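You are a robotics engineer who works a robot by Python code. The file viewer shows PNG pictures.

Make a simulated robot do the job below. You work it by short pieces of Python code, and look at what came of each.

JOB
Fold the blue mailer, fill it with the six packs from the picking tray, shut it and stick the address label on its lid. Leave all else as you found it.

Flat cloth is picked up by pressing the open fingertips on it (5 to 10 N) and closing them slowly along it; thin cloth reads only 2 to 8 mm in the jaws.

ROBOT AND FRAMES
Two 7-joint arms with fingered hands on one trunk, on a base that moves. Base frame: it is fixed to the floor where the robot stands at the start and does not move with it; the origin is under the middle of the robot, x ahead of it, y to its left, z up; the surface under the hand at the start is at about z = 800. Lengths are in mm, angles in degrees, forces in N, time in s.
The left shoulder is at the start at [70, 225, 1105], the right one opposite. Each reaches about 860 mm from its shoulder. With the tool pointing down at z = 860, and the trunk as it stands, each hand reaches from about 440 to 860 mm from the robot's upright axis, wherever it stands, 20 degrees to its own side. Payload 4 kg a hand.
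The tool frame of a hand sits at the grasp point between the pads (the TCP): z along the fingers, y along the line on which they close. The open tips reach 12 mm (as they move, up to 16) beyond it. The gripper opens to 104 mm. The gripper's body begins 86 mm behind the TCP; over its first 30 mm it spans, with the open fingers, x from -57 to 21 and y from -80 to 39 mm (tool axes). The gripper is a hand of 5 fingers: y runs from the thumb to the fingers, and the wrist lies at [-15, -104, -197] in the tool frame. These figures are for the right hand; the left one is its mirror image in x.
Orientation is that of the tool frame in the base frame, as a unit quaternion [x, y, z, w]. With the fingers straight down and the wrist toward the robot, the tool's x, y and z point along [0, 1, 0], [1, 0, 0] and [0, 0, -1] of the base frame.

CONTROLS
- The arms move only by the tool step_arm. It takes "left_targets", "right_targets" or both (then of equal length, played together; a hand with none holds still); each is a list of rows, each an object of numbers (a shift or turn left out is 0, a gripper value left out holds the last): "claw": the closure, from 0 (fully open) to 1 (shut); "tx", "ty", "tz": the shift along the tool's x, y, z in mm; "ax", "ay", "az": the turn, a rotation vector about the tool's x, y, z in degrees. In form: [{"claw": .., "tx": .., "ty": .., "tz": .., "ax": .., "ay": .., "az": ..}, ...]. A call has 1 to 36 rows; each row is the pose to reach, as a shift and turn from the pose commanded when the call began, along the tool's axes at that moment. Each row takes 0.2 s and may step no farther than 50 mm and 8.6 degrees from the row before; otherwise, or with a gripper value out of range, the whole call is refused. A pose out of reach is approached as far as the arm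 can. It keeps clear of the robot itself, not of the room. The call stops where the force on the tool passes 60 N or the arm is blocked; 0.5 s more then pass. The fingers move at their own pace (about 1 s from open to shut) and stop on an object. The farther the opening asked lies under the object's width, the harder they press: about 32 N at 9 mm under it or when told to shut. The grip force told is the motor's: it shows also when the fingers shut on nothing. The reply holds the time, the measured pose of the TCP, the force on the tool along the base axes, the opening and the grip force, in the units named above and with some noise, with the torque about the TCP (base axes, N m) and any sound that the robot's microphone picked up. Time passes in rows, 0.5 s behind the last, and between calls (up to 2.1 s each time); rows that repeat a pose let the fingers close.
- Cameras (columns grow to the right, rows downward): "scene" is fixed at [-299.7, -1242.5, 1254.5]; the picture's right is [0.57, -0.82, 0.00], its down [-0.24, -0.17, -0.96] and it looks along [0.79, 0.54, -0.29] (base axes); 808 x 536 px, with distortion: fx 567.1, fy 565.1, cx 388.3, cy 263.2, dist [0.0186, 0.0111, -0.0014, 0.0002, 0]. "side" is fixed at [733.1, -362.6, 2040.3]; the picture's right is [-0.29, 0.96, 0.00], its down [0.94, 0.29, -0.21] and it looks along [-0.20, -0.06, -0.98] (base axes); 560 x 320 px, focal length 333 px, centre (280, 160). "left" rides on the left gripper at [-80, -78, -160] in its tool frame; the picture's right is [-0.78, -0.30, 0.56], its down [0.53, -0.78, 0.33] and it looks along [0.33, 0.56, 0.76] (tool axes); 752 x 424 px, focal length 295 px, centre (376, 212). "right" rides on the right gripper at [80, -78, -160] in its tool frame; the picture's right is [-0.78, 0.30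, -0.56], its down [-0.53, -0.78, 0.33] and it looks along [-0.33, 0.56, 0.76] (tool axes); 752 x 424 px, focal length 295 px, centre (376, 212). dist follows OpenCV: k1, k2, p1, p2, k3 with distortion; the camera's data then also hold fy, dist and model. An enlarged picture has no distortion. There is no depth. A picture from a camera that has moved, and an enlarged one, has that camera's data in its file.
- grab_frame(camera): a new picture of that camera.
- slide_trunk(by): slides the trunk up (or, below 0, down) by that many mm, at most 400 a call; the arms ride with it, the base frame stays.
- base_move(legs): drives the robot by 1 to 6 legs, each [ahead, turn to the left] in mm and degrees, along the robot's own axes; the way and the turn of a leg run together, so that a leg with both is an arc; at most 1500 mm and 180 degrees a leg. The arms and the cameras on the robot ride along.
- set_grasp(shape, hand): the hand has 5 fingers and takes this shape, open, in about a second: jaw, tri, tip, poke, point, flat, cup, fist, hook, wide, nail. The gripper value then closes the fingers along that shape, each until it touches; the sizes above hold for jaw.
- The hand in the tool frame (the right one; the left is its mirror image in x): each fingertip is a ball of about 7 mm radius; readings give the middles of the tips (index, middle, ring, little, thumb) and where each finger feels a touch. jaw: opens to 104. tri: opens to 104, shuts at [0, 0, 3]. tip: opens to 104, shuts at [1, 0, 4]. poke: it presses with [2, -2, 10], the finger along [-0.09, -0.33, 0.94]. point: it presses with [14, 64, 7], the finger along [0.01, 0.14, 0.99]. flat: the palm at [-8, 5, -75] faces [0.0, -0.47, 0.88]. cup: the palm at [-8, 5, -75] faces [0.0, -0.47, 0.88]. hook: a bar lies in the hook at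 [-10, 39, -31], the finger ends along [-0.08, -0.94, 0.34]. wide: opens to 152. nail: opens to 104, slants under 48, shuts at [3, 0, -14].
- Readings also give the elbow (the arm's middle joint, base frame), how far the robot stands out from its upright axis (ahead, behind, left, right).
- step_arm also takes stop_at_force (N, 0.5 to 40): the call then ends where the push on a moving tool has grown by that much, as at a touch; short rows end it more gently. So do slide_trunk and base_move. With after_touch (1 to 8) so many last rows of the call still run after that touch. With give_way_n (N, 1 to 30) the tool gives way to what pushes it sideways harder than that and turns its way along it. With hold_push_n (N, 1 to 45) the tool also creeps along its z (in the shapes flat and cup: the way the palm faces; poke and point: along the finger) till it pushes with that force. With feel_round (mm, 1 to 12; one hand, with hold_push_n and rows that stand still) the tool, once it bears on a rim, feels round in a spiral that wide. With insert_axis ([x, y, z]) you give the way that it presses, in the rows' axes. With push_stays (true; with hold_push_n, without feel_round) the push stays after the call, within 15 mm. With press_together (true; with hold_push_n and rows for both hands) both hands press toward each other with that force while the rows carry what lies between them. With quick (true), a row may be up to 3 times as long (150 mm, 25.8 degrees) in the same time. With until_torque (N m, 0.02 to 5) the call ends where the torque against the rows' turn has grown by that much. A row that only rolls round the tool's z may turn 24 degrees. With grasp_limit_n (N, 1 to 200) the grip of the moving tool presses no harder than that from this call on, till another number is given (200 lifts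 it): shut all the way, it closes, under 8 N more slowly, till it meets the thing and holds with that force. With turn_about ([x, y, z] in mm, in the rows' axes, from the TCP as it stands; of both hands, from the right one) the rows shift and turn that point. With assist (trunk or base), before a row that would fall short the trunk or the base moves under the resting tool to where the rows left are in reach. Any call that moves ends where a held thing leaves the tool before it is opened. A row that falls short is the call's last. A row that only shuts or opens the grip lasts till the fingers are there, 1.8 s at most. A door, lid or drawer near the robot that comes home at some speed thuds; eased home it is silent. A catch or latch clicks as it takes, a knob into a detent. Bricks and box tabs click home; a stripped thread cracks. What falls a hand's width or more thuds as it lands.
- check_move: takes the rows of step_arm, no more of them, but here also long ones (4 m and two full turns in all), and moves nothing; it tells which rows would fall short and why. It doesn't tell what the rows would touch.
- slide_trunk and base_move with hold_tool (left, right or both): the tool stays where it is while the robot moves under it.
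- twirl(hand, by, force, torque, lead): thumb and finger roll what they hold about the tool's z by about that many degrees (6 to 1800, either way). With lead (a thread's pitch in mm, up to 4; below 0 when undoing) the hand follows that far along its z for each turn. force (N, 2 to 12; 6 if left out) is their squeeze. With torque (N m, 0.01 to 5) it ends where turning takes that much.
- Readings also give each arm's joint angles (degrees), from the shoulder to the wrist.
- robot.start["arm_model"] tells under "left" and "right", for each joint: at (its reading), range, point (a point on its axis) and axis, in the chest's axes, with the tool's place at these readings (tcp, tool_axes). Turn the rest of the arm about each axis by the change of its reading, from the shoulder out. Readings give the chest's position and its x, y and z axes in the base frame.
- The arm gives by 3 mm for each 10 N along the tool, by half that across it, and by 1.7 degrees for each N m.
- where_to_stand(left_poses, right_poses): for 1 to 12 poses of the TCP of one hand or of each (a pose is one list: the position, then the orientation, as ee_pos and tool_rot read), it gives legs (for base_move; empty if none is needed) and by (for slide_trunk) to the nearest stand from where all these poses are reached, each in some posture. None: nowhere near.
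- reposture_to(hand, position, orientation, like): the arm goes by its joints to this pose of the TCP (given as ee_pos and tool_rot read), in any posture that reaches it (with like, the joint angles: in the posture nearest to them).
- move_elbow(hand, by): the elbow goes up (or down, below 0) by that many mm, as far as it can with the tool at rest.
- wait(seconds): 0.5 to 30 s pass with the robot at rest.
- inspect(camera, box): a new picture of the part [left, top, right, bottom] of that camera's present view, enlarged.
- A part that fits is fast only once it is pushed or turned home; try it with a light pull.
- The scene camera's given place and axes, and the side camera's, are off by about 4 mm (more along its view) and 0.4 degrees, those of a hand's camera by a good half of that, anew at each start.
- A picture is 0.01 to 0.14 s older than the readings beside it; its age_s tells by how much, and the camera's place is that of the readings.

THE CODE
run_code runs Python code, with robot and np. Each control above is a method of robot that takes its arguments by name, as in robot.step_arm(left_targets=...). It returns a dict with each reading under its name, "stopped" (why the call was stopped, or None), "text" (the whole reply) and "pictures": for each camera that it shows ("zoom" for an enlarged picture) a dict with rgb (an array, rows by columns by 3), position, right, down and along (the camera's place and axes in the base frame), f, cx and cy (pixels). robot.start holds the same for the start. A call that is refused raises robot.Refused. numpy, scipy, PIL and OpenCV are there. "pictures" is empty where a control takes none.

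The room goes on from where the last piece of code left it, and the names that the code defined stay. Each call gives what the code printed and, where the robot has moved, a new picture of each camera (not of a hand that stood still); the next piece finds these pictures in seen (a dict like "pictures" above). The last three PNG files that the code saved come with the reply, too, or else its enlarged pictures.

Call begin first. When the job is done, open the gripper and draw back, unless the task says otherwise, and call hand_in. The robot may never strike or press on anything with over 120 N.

Request:
begin()

```text
The code runs in /workdir/runs/start0.
clock: 0.0
left_ee_pos: [540.5, 90.3, 1079.2]
left_tool_rot: [0.707, 0.707, 0.0, 0.0]
left_wrist_force: [0.1, -0.6, -0.3]
left_ft_torque: [-0.03, 0.01, 0.0]
left_gripper_width: 103.8
left_gripper_force: 0.1
left_shape: jaw
left_fingertips: [[-5.5, 58.3, 2.5], [11.6, 59.4, 4.2], [28.3, 60.1, 0.2], [42.9, 56.7, -19.0], [0.4, -59.4, 1.6]]
left_joint angles: [83.4, 23.2, -49.0, 105.0, 53.2, -115.2, 58.5]
left_elbow: [376.9, 341.7, 1083.3]
right_ee_pos: [465.2, -351.4, 1097.6]
right_tool_rot: [0.707, 0.707, 0.0, 0.0]
right_wrist_force: [-0.6, -0.1, -0.3]
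right_ft_torque: [-0.01, 0.02, 0.0]
right_gripper_width: 103.4
right_gripper_force: 0.1
right_shape: jaw
right_fingertips: [[6.0, 57.7, 3.6], [-10.1, 58.7, 3.4], [-29.2, 58.4, 0.2], [-42.6, 56.6, -19.2], [0.3, -59.1, 2.4]]
right_joint angles: [-0.1, 117.7, 19.3, 115.7, 102.3, -62.4, 36.1]
right_elbow: [89.9, -513.1, 1264.4]
trunk travel left (down, up): [-600.0, 340.0]
robot x, y, heading: [-0.6, -0.9, -0.4]
stands out: [617.0, 270.0, 416.0, 594.0]
chest position: [0.1, 0.4, 1105.4]
chest axes: [[1.0, 0.0, -0.0002], [0.0, 1.0, 0.0001], [0.0002, -0.0001, 1.0]]
at 0 s; pictures: scene, right, left, side
```

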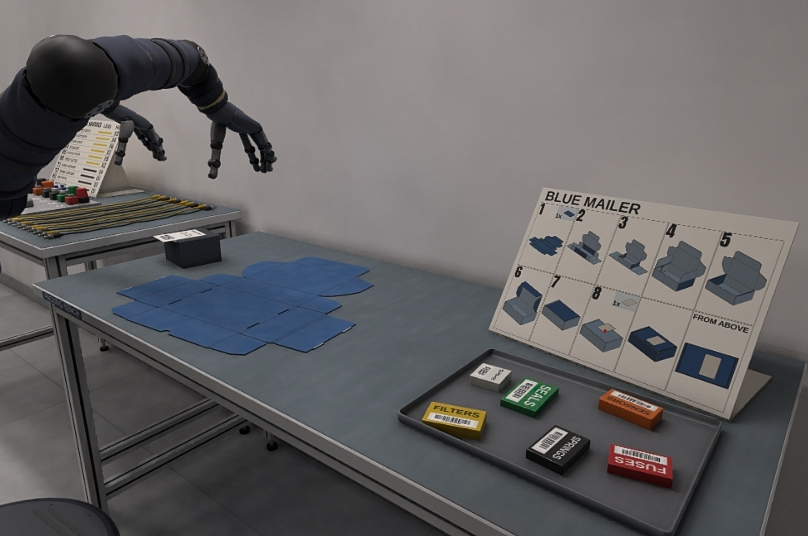

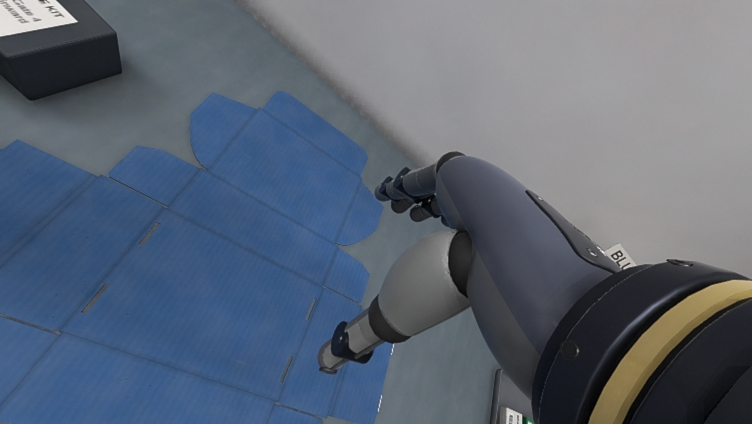

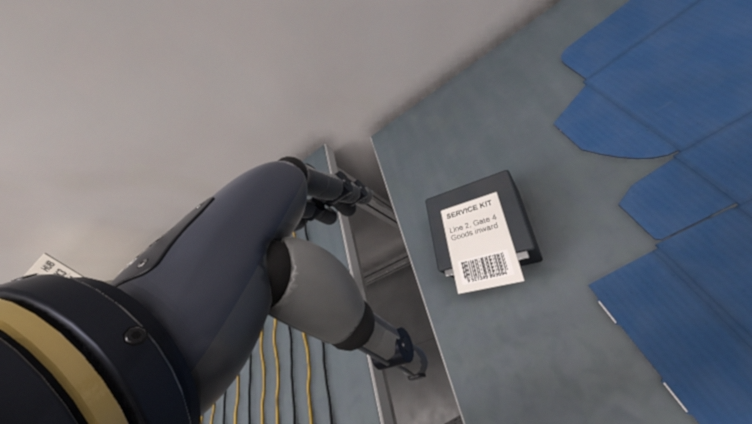

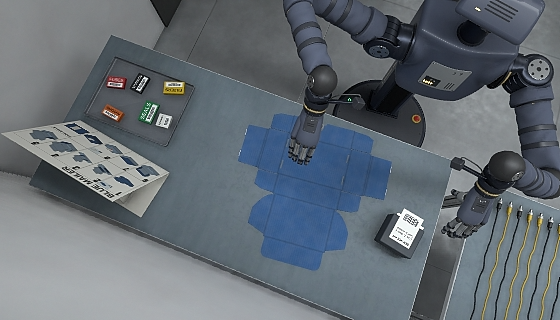

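```python
from PIL import Image
import cv2, json
print(robot.start.keys())
print(json.dumps(robot.start['arm_model'], default=lambda o: np.array(o).tolist()))
def sv(p,name):
    Image.fromarray(np.array(p['rgb']).astype(np.uint8)).save(name)
r=robot.inspect(camera='scene',box=[480,180,808,420]); sv(r['pictures']['zoom'],'a.png'); print(r['pictures']['zoom']['rgb'].shape)
r=robot.inspect(camera='scene',box=[510,195,660,295]); sv(r['pictures']['zoom'],'b.png')
r=robot.inspect(camera='scene',box=[640,215,790,315]); sv(r['pictures']['zoom'],'c.png')
print(r['text'])
```

```text
dict_keys(['stopped', 'text', 'clock', 'left_ee_pos', 'left_tool_rot', 'left_wrist_force', 'left_ft_torque', 'left_gripper_width', 'left_gripper_force', 'left_shape', 'left_fingertips', 'left_joint angles', 'left_elbow', 'right_ee_pos', 'right_tool_rot', 'right_wrist_force', 'right_ft_torque', 'right_gripper_width', 'right_gripper_force', 'right_shape', 'right_fingertips', 'right_joint angles', 'right_elbow', 'trunk travel left (down, up)', 'robot x, y, heading', 'stands out', 'chest position', 'chest axes', 'pictures', 'arm_model'])
{"left": {"at": [83.44, 23.22, -48.98, 104.99, 53.24, -115.17, 58.51], "range": [[-66.0, 170.0], [-23.0, 147.0], [-147.0, 147.0], [2.0, 144.0], [-164.0, 164.0], [-115.0, 115.0], [-172.0, 172.0]], "point": [[69.8, 155.1, 0.1], [69.8, 225.1, 0.1], [160.2, 264.1, -10.3], [378.5, 341.3, -22.2], [410.1, 268.8, 40.9], [435.8, 106.2, 172.5], [468.9, 106.2, 128.6]], "axis": [[0.0, -1.0, 0.0001], [0.114, 0.0001, 0.9935], [-0.913, -0.3942, 0.1048], [0.171, -0.6033, -0.779], [-0.1216, 0.7717, -0.6243], [-0.6809, -0.5225, -0.5132], [-0.6019, 0.0001, 0.7986]], "slides": [false, false, false, false, false, false, false], "tcp": [540.3, 91.1, -24.7], "tool_axes": [[-0.0001, 1.0, -0.0001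], [1.0, 0.0001, 0.0001], [0.0001, -0.0001, -1.0]]}, "right": {"at": [-0.15, 117.68, 19.34, 115.72, 102.26, -62.39, 36.15], "range": [[-66.0, 170.0], [-23.0, 147.0], [-147.0, 147.0], [2.0, 144.0], [-164.0, 164.0], [-115.0, 115.0], [-172.0, 172.0]], "point": [[69.8, -154.9, 0.1], [69.8, -224.9, 0.1], [69.9, -312.5, 46.1], [89.1, -514.0, 159.3], [181.6, -476.8, 176.2], [360.9, -366.5, 188.9], [394.0, -366.5, 145.0]], "axis": [[0.0, -1.0, 0.0001], [-1.0, 0.0, 0.0024], [0.0011, -0.8855, 0.4647], [-0.3292, 0.4385, 0.8363], [0.8502, 0.5229, 0.0606], [0.4713, -0.8074, 0.355], [0.6019, 0.0002, -0.7986]], "slides": [false, false, false, false, false, false, false], "tcp": [465.3, -351.5, -8.3], "tool_axes": [[-0.0003, 1.0, 0.0001], [1.0, 0.0003, 0.0001], [0.0001, 0.0001, -1.0]]}}
(539, 808, 3)
5.39 times; it has an f, cx and cy of its own
at 0 s; pictures: a.png, b.png, c.png
```

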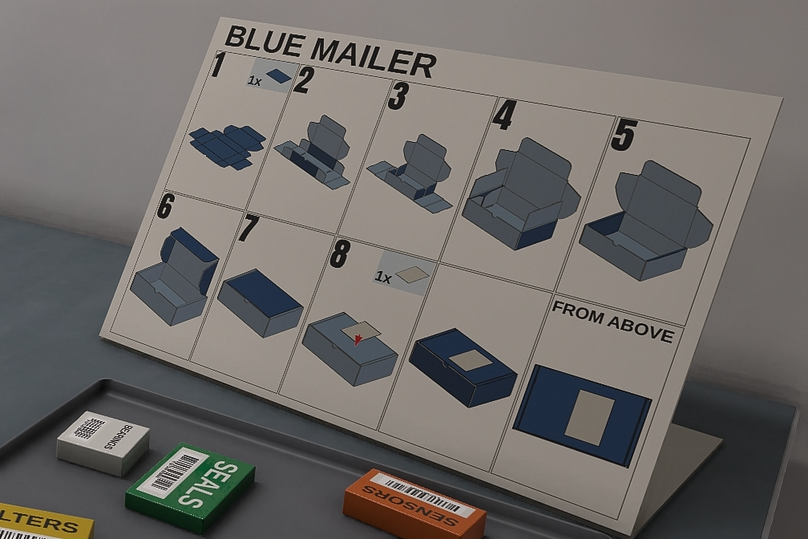

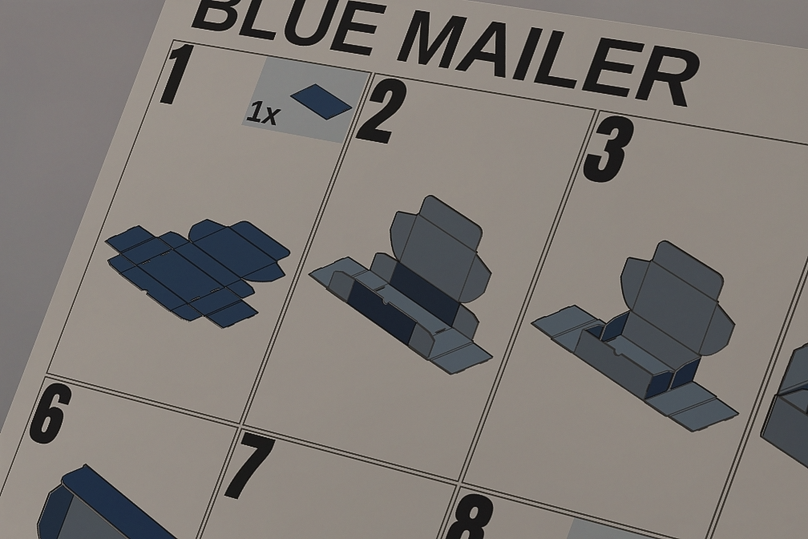

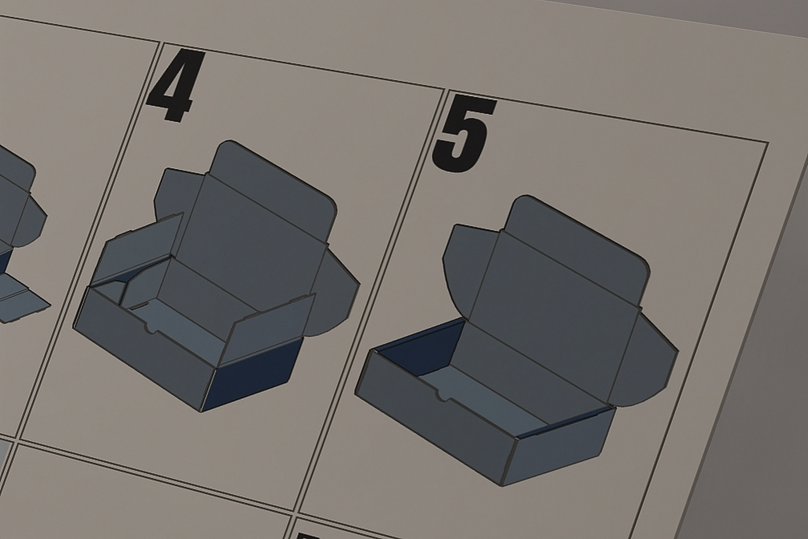

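```python
r=robot.inspect(camera='scene',box=[495,255,630,345]); sv(r['pictures']['zoom'],'a.png')
r=robot.inspect(camera='scene',box=[570,280,705,370]); sv(r['pictures']['zoom'],'b.png')
r=robot.inspect(camera='scene',box=[625,305,760,395]); sv(r['pictures']['zoom'],'c.png')
```

```text
at 0 s; pictures: a.png, b.png, c.png
```

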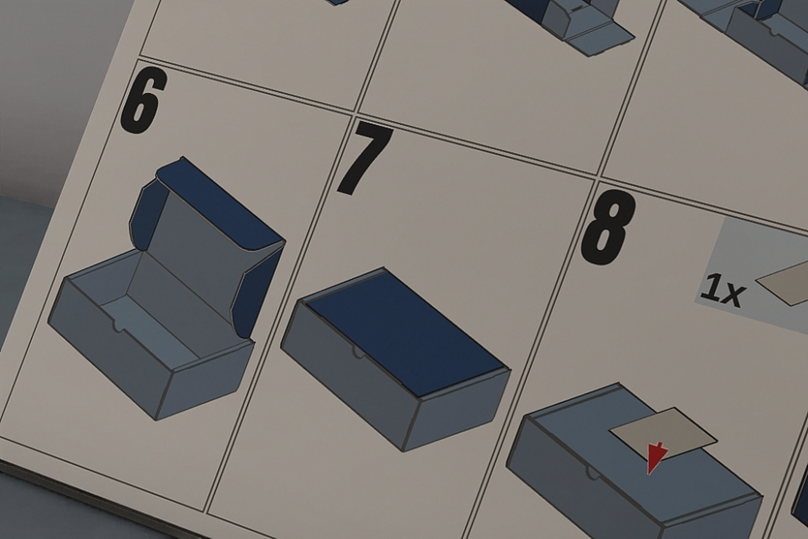

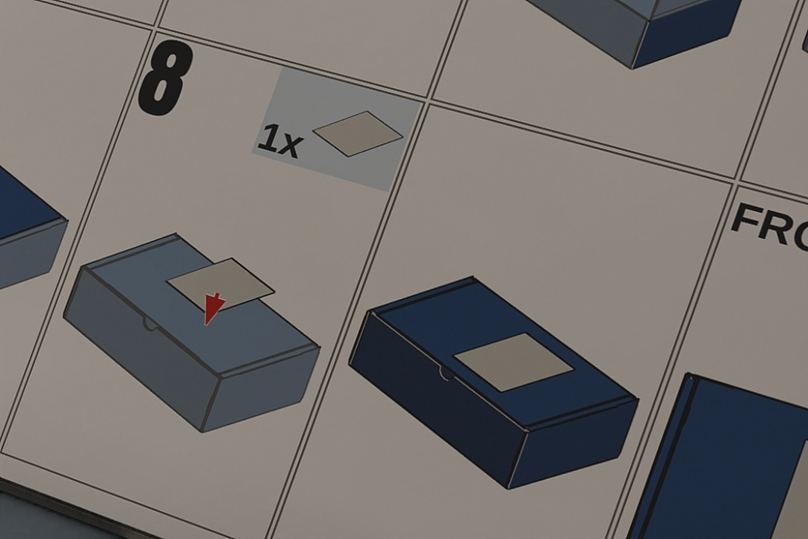

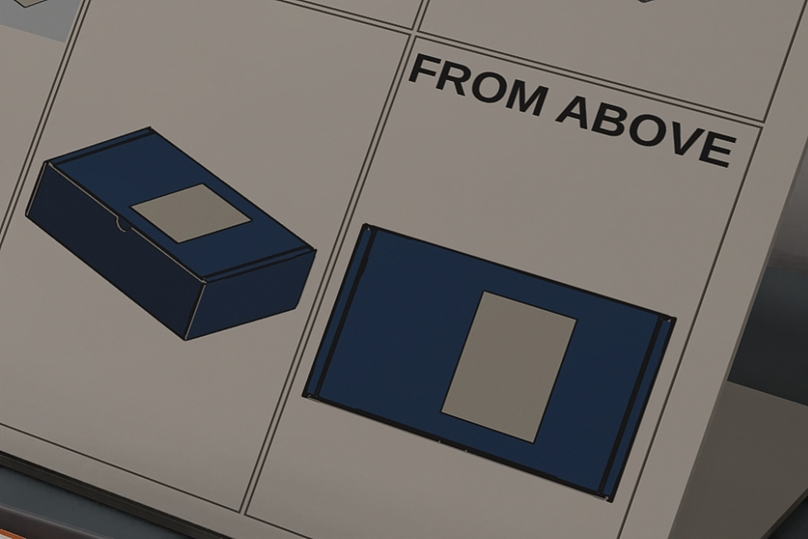

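```python
r=robot.inspect(camera='side',box=[215,95,425,285]); sv(r['pictures']['zoom'],'a.png'); Z1=r['pictures']['zoom']
r=robot.inspect(camera='scene',box=[100,200,390,390]); sv(r['pictures']['zoom'],'b.png'); Z2=r['pictures']['zoom']
r=robot.inspect(camera='scene',box=[120,205,255,295]); sv(r['pictures']['zoom'],'c.png'); Z3=r['pictures']['zoom']
print({k:v for k,v in Z1.items() if k!='rgb'}, Z1['rgb'].shape)
print({k:v for k,v in robot.start['pictures']['scene'].items() if k!='rgb'})
```

```text
{'position': array([ 733.1, -362.6, 2040.3]), 'right': array([-0.2923,  0.9563,  0.    ]), 'down': array([ 0.9355,  0.286 , -0.2074]), 'along': array([-0.1983, -0.0606, -0.9783]), 'f': 560.4, 'cx': 212.6, 'cy': 109.5, 'age_s': 0.043} (320, 560, 3)
{'position': array([ -299.7, -1242.5,  1254.5]), 'right': array([ 0.5695, -0.822 ,  0.    ]), 'down': array([-0.2416, -0.1674, -0.9558]), 'along': array([ 0.7857,  0.5444, -0.2939]), 'f': 567.1, 'cx': 388.3, 'cy': 263.2, 'fy': 565.1, 'dist': array([ 0.0186,  0.0111, -0.0014,  0.0002,  0.    ]), 'model': 'radial', 'age_s': 0.023}
at 0 s; pictures: a.png, b.png, c.png
```

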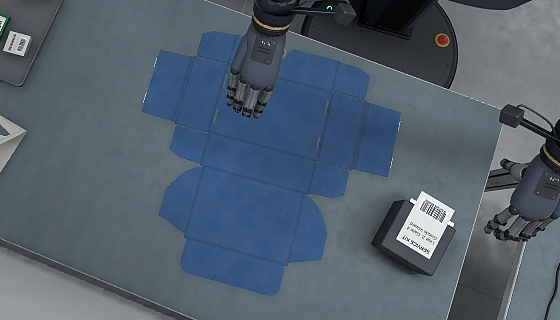

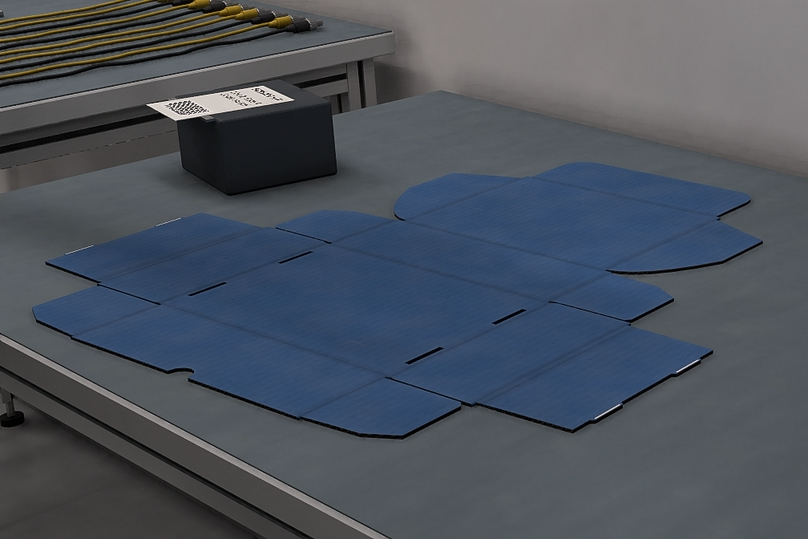

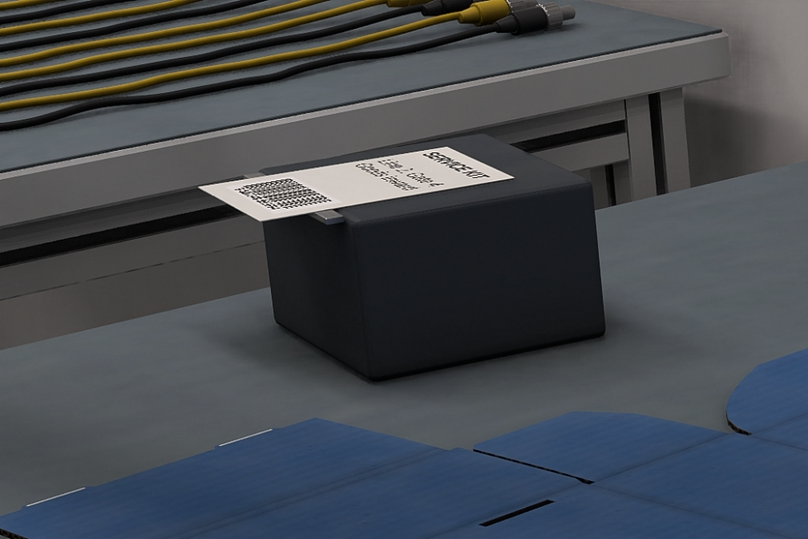

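```python
from scipy.spatial.transform import Rotation as Rot
def proj(p,P):
    P=np.asarray(P,float); d=P-np.array(p['position'])
    x=d@np.array(p['right']); y=d@np.array(p['down']); z=d@np.array(p['along'])
    x=x/z; y=y/z
    if 'dist' in p:
        k1,k2,p1,p2,k3=p['dist']; r2=x*x+y*y; g=1+k1*r2+k2*r2*r2+k3*r2**3
        x,y=x*g+2*p1*x*y+p2*(r2+2*x*x), y*g+p1*(r2+2*y*y)+2*p2*x*y
    u=p['f']*x+p['cx']; v=p.get('fy',p['f'])*y+p['cy']
    u=np.where(z>0,u,-1e4)
    return np.stack([u,v],-1)
def ray(p,uv):
    x=(uv[0]-p['cx'])/p['f']; y=(uv[1]-p['cy'])/p.get('fy',p['f'])
    if 'dist' in p:
        x,y=cv2.undistortPoints(np.array([[[x,y]]],float),np.eye(3),np.array(p['dist'],float))[0,0]
    d=x*np.array(p['right'])+y*np.array(p['down'])+np.array(p['along'])
    return np.array(p['position'],float), d/np.linalg.norm(d)
def onz(p,uv,z):
    o,d=ray(p,uv); return o+d*(z-o[2])/d[2]
def onplane(p,uv,P0,n):
    o,d=ray(p,uv); n=np.array(n,float); return o+d*((np.array(P0)-o)@n)/(d@n)
def tri(*obs):
    A=np.zeros((3,3)); b=np.zeros(3); rs=[ray(p,uv) for p,uv in obs]
    for o,d in rs:
        M=np.eye(3)-np.outer(d,d); A+=M; b+=M@o
    X=np.linalg.solve(A,b)
    return X.round(1), [round(float(np.linalg.norm(np.cross(X-o,d))),1) for o,d in rs]
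def top(p,z,x0,x1,y0,y1,s=1.5,grid=50,gain=1.0):
    # picture: up = +x, left = +y
    xs=np.arange(x1,x0,-1/s); ys=np.arange(y1,y0,-1/s)
    Y,X=np.meshgrid(ys,xs); P=np.stack([X,Y,np.full_like(X,z)],-1)
    uv=proj(p,P).astype(np.float32)
    im=cv2.remap(np.array(p['rgb']).astype(np.uint8),uv[...,0],uv[...,1],cv2.INTER_CUBIC)
    im=np.clip(im.astype(float)*gain,0,255).astype(np.uint8)
    if grid:
        for x in range(int(np.ceil(x0/grid)*grid),int(x1)+1,grid):
            r=int(round((x1-x)*s)); cv2.line(im,(0,r),(8,r),(255,255,0),1); cv2.putText(im,str(x),(10,r+4),0,0.35,(255,255,0),1)
            for y in range(int(np.ceil(y0/grid)*grid),int(y1)+1,grid):
                c=int(round((y1-y)*s)); cv2.drawMarker(im,(c,r),(255,255,0),cv2.MARKER_CROSS,5,1)
        for y in range(int(np.ceil(y0/grid)*grid),int(y1)+1,grid):
            c=int(round((y1-y)*s)); cv2.putText(im,str(y),(c-12,12),0,0.35,(255,255,0),1)
    return im
def svi(im,name): Image.fromarray(im).save(name)
S=robot.start['pictures']
svi(top(Z1,802,250,800,-600,50,gain=1.3),'a.png')
svi(top(Z2,802,250,800,-600,50,gain=1.6),'b.png')
svi(top(S['right'],802,250,800,-600,50,gain=1.3),'c.png')
```

```text
at 0 s; pictures: a.png, b.png, c.png
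```

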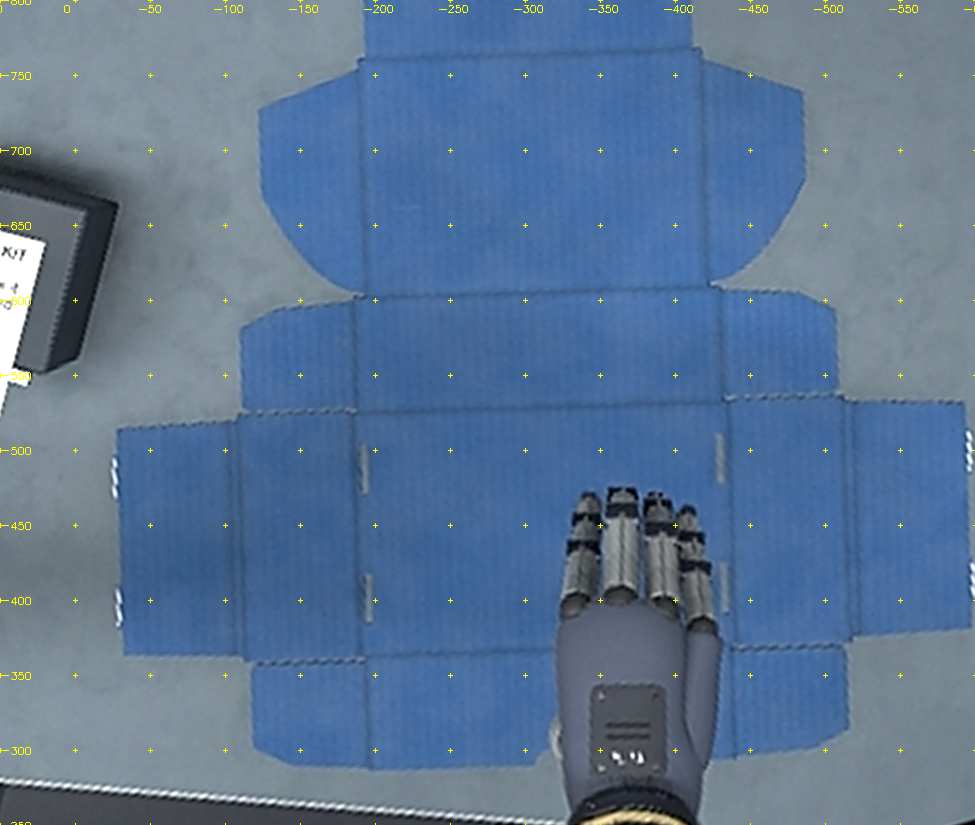

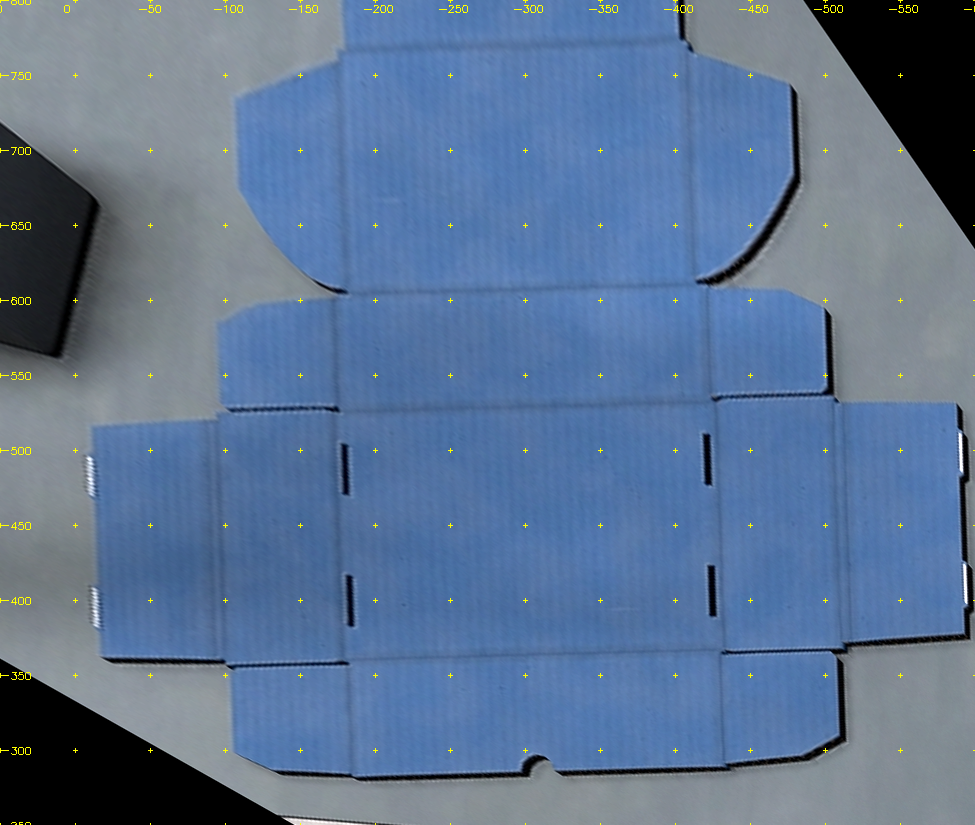

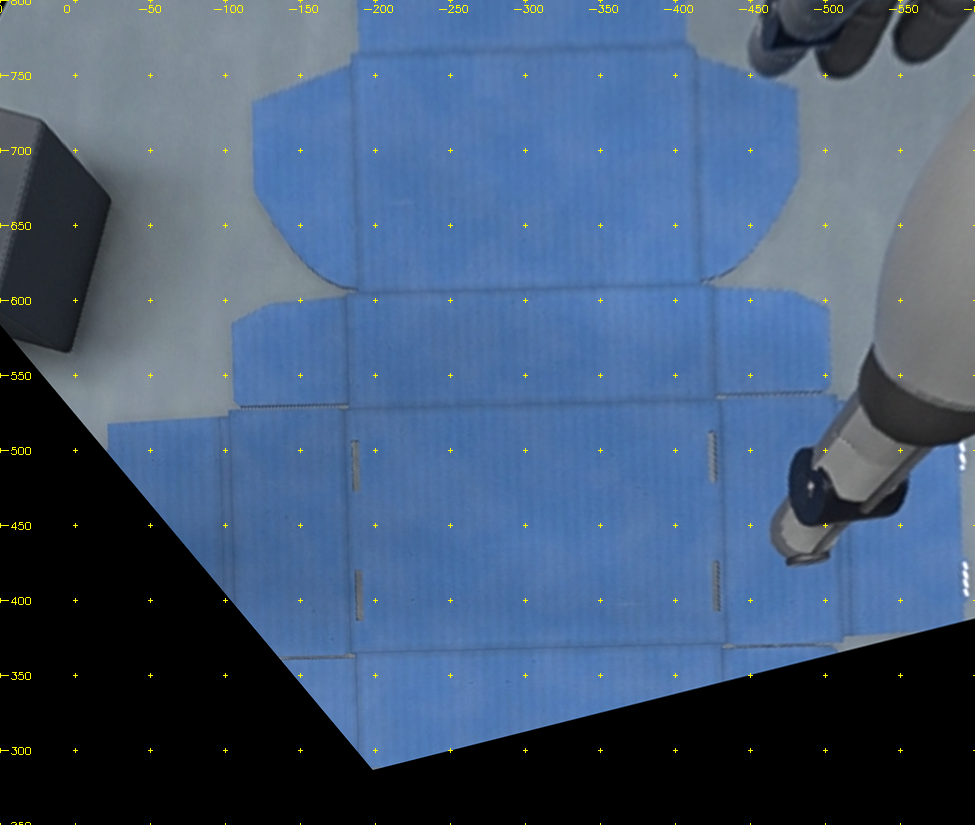

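```python
svi(top(S['side'],800,-200,1100,-1400,500,s=0.55,grid=100,gain=1.3),'a.png')
r=robot.inspect(camera='scene',box=[390,330,730,536]); ZT=r['pictures']['zoom']; sv(ZT,'b.png')
r=robot.inspect(camera='side',box=[70,50,210,150]); ZT2=r['pictures']['zoom']; sv(ZT2,'c.png')
AM=robot.start['arm_model']
def fk(h,q,full=False):
    m=AM[h]; R=np.eye(3); t=np.zeros(3); pts=[]; axs=[]
    for i in range(7):
        p=R@np.array(m['point'][i])+t; a=R@np.array(m['axis'][i]); a/=np.linalg.norm(a)
        pts.append(p); axs.append(a)
        Ri=Rot.from_rotvec(a*np.radians(q[i]-m['at'][i])).as_matrix()
        R=Ri@R; t=Ri@(t-p)+p
    P=R@np.array(m['tcp'])+t; T=R@np.array(m['tool_axes']).T
    return (P,T,np.array(pts),np.array(axs)) if full else (P,T)
print(fk('left',AM['left']['at']))
print(np.round(fk('right',[0,0,0,0,0,0,0],True)[2]), fk('right',[0,0,0,0,0,0,0]))
```

```text
(array([540.3,  91.1, -24.7]), array([[-1.e-04,  1.e+00,  1.e-04],
       [ 1.e+00,  1.e-04, -1.e-04],
       [-1.e-04,  1.e-04, -1.e+00]]))
[[  70. -155.    0.]
 [  70. -225.    0.]
 [  70. -225.  -99.]
 [  90. -225. -330.]
 [  70. -225. -429.]
 [  70. -225. -640.]
 [  70. -225. -695.]] (array([  34.59989634, -210.10963474, -860.23462409]), array([[-4.55685360e-05,  7.98735730e-01, -6.01682037e-01],
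       [ 1.00000003e+00, -9.21275799e-05, -1.98078295e-04],
       [-2.13625775e-04, -6.01682079e-01, -7.98735693e-01]]))
at 0 s; pictures: a.png, b.png, c.png
```

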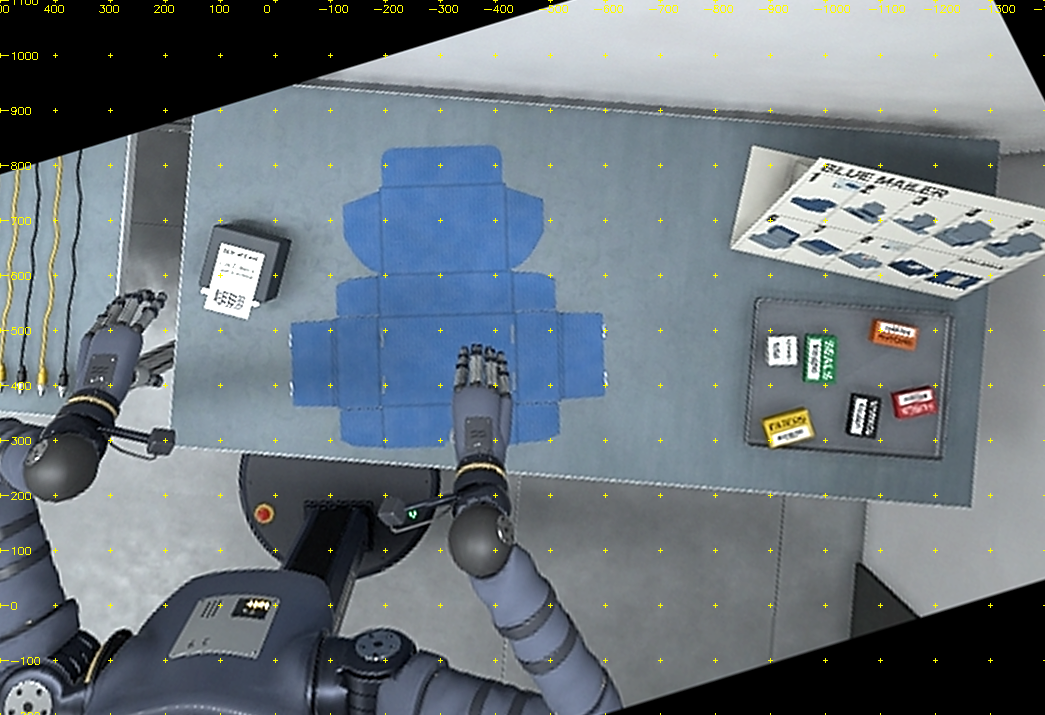

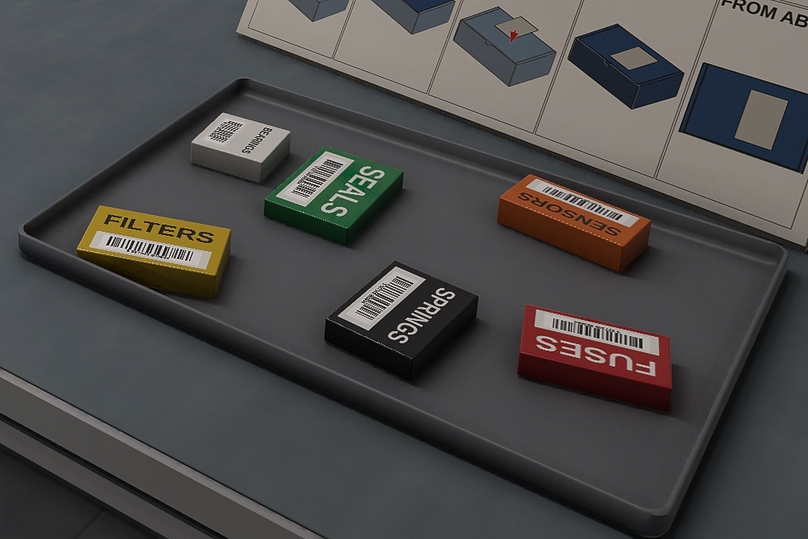

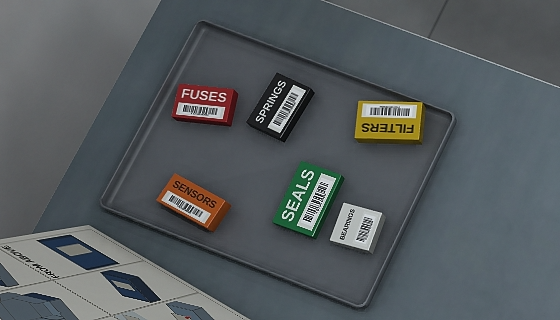

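```python
svi(top(S['side'],0,-900,600,-1500,900,s=0.4,grid=200,gain=1.2),'a.png')
ST=dict(robot.start); CMD={}
def meas(h,r=None):
    r=r or ST
    return np.array(r[h+'_ee_pos'],float), Rot.from_quat(r[h+'_tool_rot']).as_matrix()
def sync(h=None):
    for k in ([h] if h else ['left','right']): CMD[k]=meas(k)
sync()
def upd(r):
    for k,v in r.items():
        if k!='pictures': ST[k]=v
    return r
def brief(r,hs=('left','right')):
    for h in hs:
        print(h[0].upper(),np.round(r[h+'_ee_pos'],1),'F',r[h+'_wrist_force'],'T',r[h+'_ft_torque'],'w',r[h+'_gripper_width'],'g',r[h+'_gripper_force'])
    ex=[l for l in r['text'].split('\n') if not any(l.startswith(s) for s in ('clock','left_ee','right_ee','left_tool','right_tool','left_wrist','right_wrist','left_ft','right_ft','left_grip','right_grip','left_shape','right_shape','left_fingertips','right_fingertips','left_joint','right_joint','left_elbow','right_elbow','trunk travel','robot x','stands out','chest '))]
    print('  t',r['clock'],'stopped:',r['stopped'],'|',' / '.join(ex))
def chest():
    return np.array(ST['chest position'],float), np.array(ST['chest axes'],float).T
def ik(h,P,T,q0,C=None,iters=150):
    c,A=C or chest(); Pl=A.T@(np.array(P)-c); Tl=A.T@T
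    rg=np.array(AM[h]['range']); q=np.array(q0,float)
    for it in range(iters):
        p,t,pts,axs=fk(h,q,True)
        e=np.r_[Pl-p,200*Rot.from_matrix(Tl@t.T).as_rotvec()]
        if np.linalg.norm(e)<0.3: break
        J=np.r_[np.cross(axs,p-pts).T,200*axs.T]
        dq=np.degrees(J.T@np.linalg.solve(J@J.T+100*np.eye(6),e))
        m=np.abs(dq).max()
        if m>15: dq*=15/m
        q=np.clip(q+dq,rg[:,0],rg[:,1])
    return q,np.linalg.norm(e)
print(ST['right_joint angles'])
```

```text
[-0.1, 117.7, 19.3, 115.7, 102.3, -62.4, 36.1]
at 0 s; pictures: a.png
```

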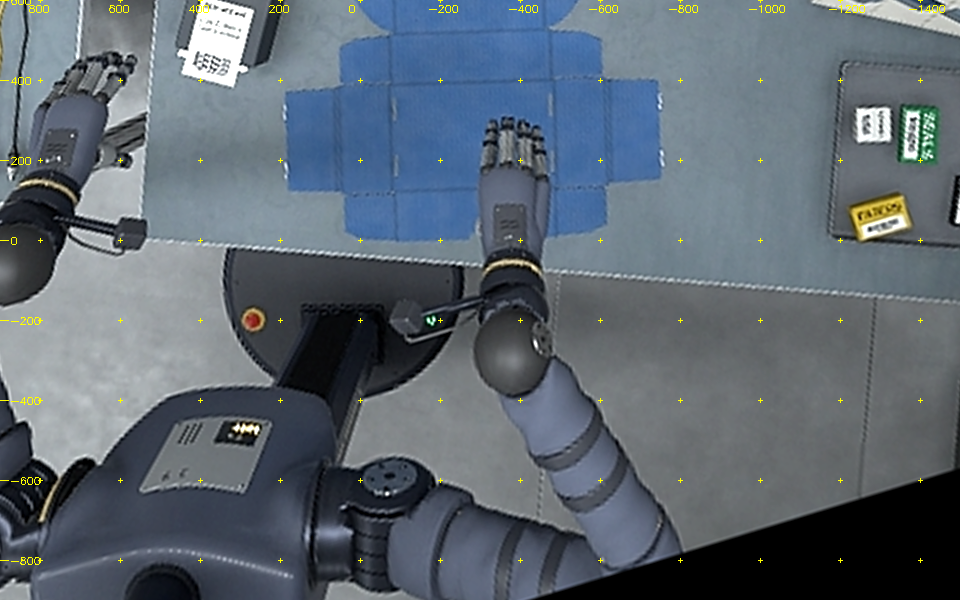

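```python
r=upd(robot.slide_trunk(by=80)); brief(r)
r=upd(robot.base_move(legs=[[0,45],[-275,0],[0,-90],[163,0],[0,46]])); print(r['text']); sync()
```

```text
L [ 541.5   90.3 1159. ] F [0.3, 0.3, 0.0] T [0.02, 0.02, 0.05] w 103.8 g 0.0
R [ 466.9 -352.7 1175.8] F [0.3, 0.3, -0.3] T [0.01, 0.02, 0.0] w 103.4 g 0.1
  t 1.5 stopped: None | 
clock: 12.9
left_ee_pos: [463.3, -199.9, 1159.5]
left_tool_rot: [0.692, 0.722, 0.001, 0.0]
left_wrist_force: [0.0, 0.5, 0.0]
left_ft_torque: [0.01, 0.01, 0.02]
left_gripper_width: 103.8
left_gripper_force: 0.0
left_shape: jaw
left_fingertips: [[-5.5, 58.3, 2.5], [11.6, 59.4, 4.2], [28.3, 60.1, 0.2], [42.9, 56.7, -19.0], [0.4, -59.4, 1.6]]
left_joint angles: [83.2, 23.1, -48.9, 105.0, 53.0, -115.2, 58.4]
left_elbow: [291.9, 41.0, 1162.8]
right_ee_pos: [406.3, -645.6, 1176.3]
right_tool_rot: [0.692, 0.722, 0.0, 0.0]
right_wrist_force: [-0.7, 1.1, 0.5]
right_ft_torque: [-0.01, 0.0, -0.01]
right_gripper_width: 103.6
right_gripper_force: 0.1
right_shape: jaw
right_fingertips: [[6.0, 57.7, 3.6], [-10.1, 58.7, 3.4], [-29.2, 58.4, 0.2], [-42.6, 56.6, -19.2], [0.3, -59.1, 2.4]]
right_joint angles: [-0.2, 117.6, 19.4, 115.8, 102.1, -62.4, 36.3]
right_elbow: [37.5, -825.9, 1348.7]
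trunk travel left (down, up): [-681.0, 259.0]
robot x, y, heading: [-73.8, -312.0, 2.4]
stands out: [617.0, 270.0, 416.0, 594.0]
chest position: [-73.1, -313.8, 1185.9]
chest axes: [[0.9991, 0.0423, -0.0002], [-0.0423, 0.9991, -0.0002], [0.0002, 0.0002, 1.0]]
at 13 s; pictures: scene, right, left, side
```

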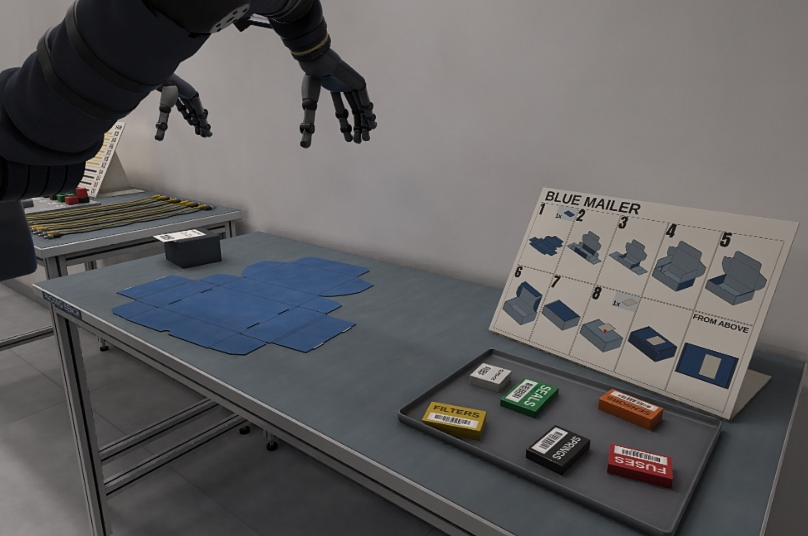

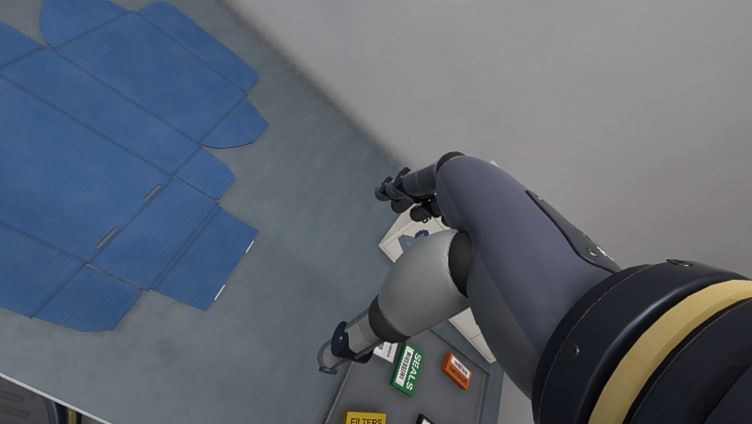

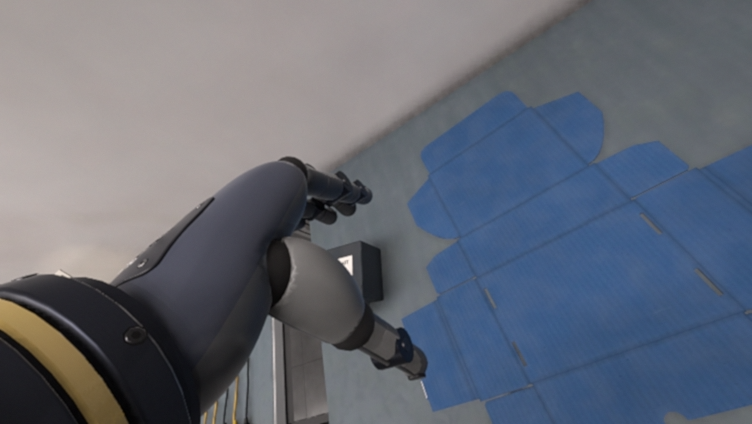

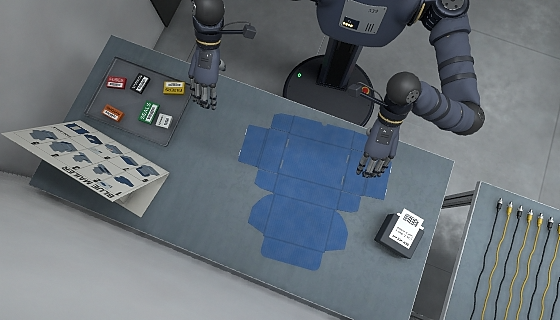

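```python
def RZ(a): return Rot.from_euler('z',a,degrees=True).as_matrix()
def RY(a): return Rot.from_euler('y',a,degrees=True).as_matrix()
def RX(a): return Rot.from_euler('x',a,degrees=True).as_matrix()
T0=np.array([[0,1,0],[1,0,0],[0,0,-1.]])
def ori(yaw=0,pitch=0,roll=0):
    # fingers down; yaw about vertical; pitch>0 swings the tool z toward the heading (forward); roll>0 swings tool z to the left
    return RZ(yaw)@RX(roll)@RY(-pitch)@T0
def ang(A,B): return np.degrees(np.linalg.norm(Rot.from_matrix(A.T@B).as_rotvec()))
def lerp(a,b,s):
    rv=Rot.from_matrix(a[1].T@b[1]).as_rotvec()
    return (np.array(a[0])+(np.array(b[0])-np.array(a[0]))*s, a[1]@Rot.from_rotvec(rv*s).as_matrix())
def torows(base,poses,claws=None):
    rows=[]
    for i,(P,T) in enumerate(poses):
        t=base[1].T@(np.array(P)-base[0]); a=np.degrees(Rot.from_matrix(base[1].T@T).as_rotvec())
        d=dict(tx=float(t[0]),ty=float(t[1]),tz=float(t[2]),ax=float(a[0]),ay=float(a[1]),az=float(a[2]))
        if claws is not None and claws[i] is not None: d['claw']=float(claws[i])
        rows.append(d)
    return rows
def dens(paths,mm=30,deg=7):
    # paths: {hand:[poses]} of equal length
    n=len(next(iter(paths.values()))); out={h:[] for h in paths}; cur={h:CMD[h] for h in paths}
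    for i in range(n):
        k=1
        for h in paths:
            k=max(k,int(np.ceil(np.linalg.norm(np.array(paths[h][i][0])-cur[h][0])/mm-1e-6)),int(np.ceil(ang(cur[h][1],paths[h][i][1])/deg-1e-6)))
        for h in paths:
            out[h]+=[lerp(cur[h],paths[h][i],(j+1)/k) for j in range(k)]; cur[h]=out[h][-1]
    return out
def mv(L=None,R=None,mm=30,deg=7,cl=None,cr=None,hold=0,quiet=False,**kw):
    paths={}
    for h,p in (('left',L),('right',R)):
        if p is not None: paths[h]=[p] if isinstance(p,tuple) else list(p)
    D=dens(paths,mm,deg)
    for h in D: D[h]+= [D[h][-1]]*hold
    n=len(next(iter(D.values()))); i=0
    while i<n:
        j=min(n,i+36)
        if j<n and ang(CMD[next(iter(D))][1],D[next(iter(D))][j-1][1])>170: j=i+20
        a={}
        for h in D:
            c={'left':cl,'right':cr}[h]
            a[h+'_targets']=torows(CMD[h],D[h][i:j],[c]*(j-i))
        r=upd(robot.step_arm(**a,**kw))
        soft=any(k in kw for k in ('hold_push_n','give_way_n'))
        for h in D:
            if r['stopped'] or soft: CMD[h]=meas(h)
            else: CMD[h]=D[h][j-1]
        if r['stopped']: break
        i=j
    if not quiet:
        brief(r,list(D))
        for h in D:
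            e=meas(h)[0]-D[h][-1][0]; ea=ang(meas(h)[1],D[h][-1][1])
            if np.linalg.norm(e)>2.5 or ea>1.2: print('  off',h,e.round(1),round(ea,1))
    return r
def chk(h,path,mm=1e4,deg=60):
    D=dens({h:[path] if isinstance(path,tuple) else path},mm,deg)
    r=robot.check_move(**{h+'_targets':torows(CMD[h],D[h])}); print(r['text']); return r
def grip(h,c,n=1,**kw):
    r=upd(robot.step_arm(**{h+'_targets':[dict(claw=float(c))]*n},**kw)); brief(r,[h]); return r
def shape(h,s):
    r=upd(robot.set_grasp(shape=s,hand=h)); return r
def zoomat(cam,P,half,pic=None):
    p=pic or robot.grab_frame(camera=cam)['pictures'][cam]
    H,W=p['rgb'].shape[:2]; uv=proj(p,P); d=(np.array(P)-np.array(p['position']))@np.array(p['along']); hh=half*p['f']/d; hw=hh*W/H
    hh=min(hh,H/2); hw=min(hw,W/2)
    u=np.clip(uv[0],hw,W-hw); v=np.clip(uv[1],hh,H-hh)
    return robot.inspect(camera=cam,box=[int(u-hw),int(v-hh),int(u+hw),int(v+hh)])['pictures']['zoom']
def planeview(p,O,U,V,u0,u1,v0,v1,s=2,grid=20,gain=1.3):
    us=np.arange(u0,u1,1/s); vs=np.arange(v0,v1,1/s); UU,VV=np.meshgrid(us,vs)
    P=np.array(O)+UU[...,None]*np.array(U)+VV[...,None]*np.array(V); uv=proj(p,P).astype(np.float32)
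    im=cv2.remap(np.array(p['rgb']).astype(np.uint8),uv[...,0],uv[...,1],cv2.INTER_CUBIC)
    im=np.clip(im.astype(float)*gain,0,255).astype(np.uint8)
    if grid:
        for v in range(int(np.ceil(v0/grid)*grid),int(v1)+1,grid):
            r_=int(round((v-v0)*s)); cv2.putText(im,str(v),(1,r_+4),0,0.33,(255,255,0),1)
            for u in range(int(np.ceil(u0/grid)*grid),int(u1)+1,grid):
                cv2.drawMarker(im,(int(round((u-u0)*s)),r_),(255,0,0) if (u==0 and v==0) else (255,255,0),cv2.MARKER_CROSS,4,1)
        for u in range(int(np.ceil(u0/grid)*grid),int(u1)+1,grid):
            cv2.putText(im,str(u),(int(round((u-u0)*s))-10,10),0,0.33,(255,255,0),1)
    return im
chk('right',(np.array([330,-760,1080.]),ori(-52)))
r=mv(R=(np.array([330,-760,1080.]),ori(-52)))
```

```text
every row is in reach
right fingertips at the last pose, as now bent (base frame): [[371.0, -801.0, 1077.0], [358.0, -813.0, 1076.0], [345.0, -823.0, 1080.0], [332.0, -831.0, 1099.0], [294.0, -713.0, 1078.0]]
R [ 330.6 -758.7 1078.2] F [0.2, 0.3, 0.0] T [-0.02, 0.0, 0.01] w 103.6 g 0.0
  t 15.0 stopped: None | right joints allow a turn about the tool's z of: [120.0, -160.0]
at 15 s; pictures: scene, right, side
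```

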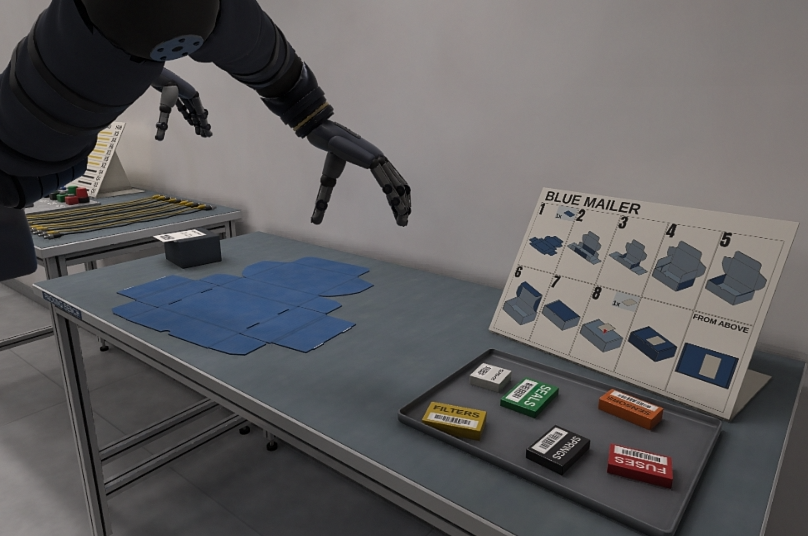

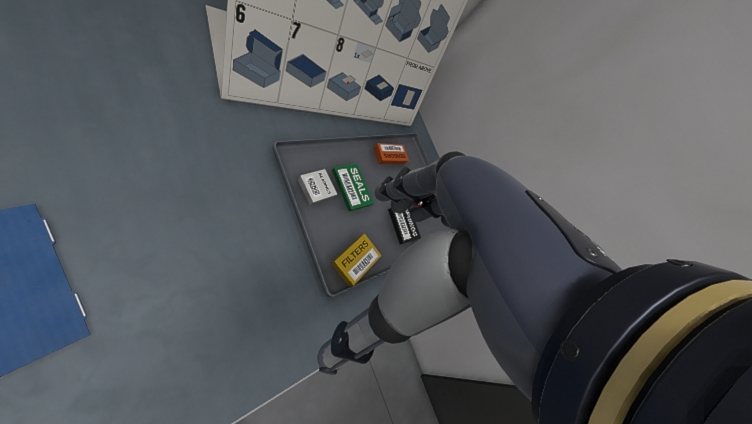

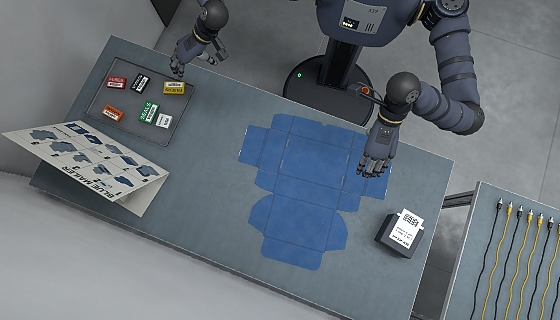

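```python
def handshot(lbl):
    P,T=meas('right')
    z=zoomat('scene',P-T[:,2]*65,110)
    im=planeview(z,P,T[:,1],T[:,2],-110,120,-160,30,s=2,gain=2.0)
    cv2.putText(im,lbl,(200,30),0,0.6,(255,255,255),1)
    print(lbl,ST['right_gripper_width'],ST['right_fingertips'])
    return im
ims=[]
def setc(h,c):
    return upd(robot.step_arm(**{h+'_targets':[dict(claw=float(c))]}))
ims.append(handshot('jaw 0'))
setc('right',0.6); ims.append(handshot('jaw .6'))
setc('right',1); ims.append(handshot('jaw 1'))
shape('right','nail'); ims.append(handshot('nail 0'))
for c in (0.5,0.65,0.8,0.9,1):
    setc('right',c); ims.append(handshot('nail %s'%c))
svi(np.vstack([np.hstack(ims[i:i+3]) for i in (0,3,6)]),'a.png')
ims=[]
for s in ('poke','point','flat','hook','fist','wide'):
    shape('right',s); ims.append(handshot(s))
svi(np.vstack([np.hstack(ims[i:i+3]) for i in (0,3)]),'b.png')
```

```text
jaw 0 103.6 [[6.0, 57.7, 3.6], [-10.1, 58.7, 3.4], [-29.2, 58.4, 0.2], [-42.6, 56.6, -19.2], [0.3, -59.1, 2.4]]
jaw .6 41.9 [[6.0, 27.4, 3.8], [-10.5, 28.0, 3.5], [-26.7, 28.5, 0.0], [-43.3, 31.0, -12.0], [0.6, -27.5, 2.9]]
jaw 1 0.0 [[6.3, 4.5, 5.0], [-10.6, 2.7, 4.1], [-26.9, 3.6, 0.4], [-42.5, 6.4, -12.2], [0.4, -6.5, 3.1]]
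nail 0 94.0 [[1.1, 56.3, 3.9], [-8.1, -4.5, -45.0], [-25.4, -8.5, -52.6], [-35.6, -7.9, -58.7], [-0.2, -50.6, 3.6]]
nail 0.5 52.6 [[0.3, 33.4, -11.0], [-8.4, -2.9, -47.0], [-25.0, -6.5, -54.9], [-36.0, -8.2, -62.0], [0.5, -34.1, -12.6]]
nail 0.65 35.3 [[2.1, 25.0, -13.3], [-8.8, -4.0, -47.3], [-25.0, -6.5, -54.9], [-36.0, -8.2, -62.0], [1.3, -26.1, -14.7]]
nail 0.8 21.6 [[3.3, 16.5, -13.8], [-9.1, -4.1, -47.4], [-24.0, -8.2, -55.1], [-36.8, -8.0, -62.2], [2.0, -19.9, -14.5]]
nail 0.9 9.2 [[2.1, 11.9, -14.3], [-9.1, -4.1, -47.4], [-25.0, -7.5, -54.6], [-35.8, -8.3, -61.8], [1.7, -13.2, -15.2]]
nail 1 0.3 [[5.4, 4.3, -13.3], [-9.7, -4.5, -48.7], [-24.9, -7.0, -56.0], [-37.3, -8.6, -63.0], [3.2, -6.8, -15.2]]
poke 0.3 [[2.0, 3.2, 3.9], [-9.0, -3.2, -41.3], [-25.1, -7.2, -53.1], [-37.9, -7.6, -55.3], [12.0, 0.5, -38.5]]
point 0.3 [[13.5, 60.0, 2.2], [-10.1, -7.5, -55.4], [-23.7, -10.8, -57.5], [-37.9, -10.2, -61.9], [19.4, 33.6, -26.6]]
flat 0.3 [[12.5, 92.7, -19.8], [-11.4, 99.2, -11.9], [-32.8, 89.6, -15.9], [-56.0, 67.2, -28.6], [43.2, 56.3, -46.8]]
hook 39.9 [[8.6, 36.2, -13.4], [-10.8, 40.3, -9.1], [-28.3, 36.3, -13.7], [-48.4, 24.9, -28.6], [48.4, 49.7, -42.8]]
fist 0.1 [[5.9, -6.1, -53.8], [-10.5, -6.9, -55.7], [-23.6, -9.4, -58.3], [-37.1, -10.5, -60.7], [20.1, 20.2, -19.6]]
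wide 126.8 [[6.8, 74.0, -10.6], [-10.7, 77.6, -10.4], [-28.8, 78.5, -13.1], [-47.0, 70.1, -28.7], [2.5, -79.8, -12.1]]
at 34 s; pictures: scene, right, side, a.png, b.png
```

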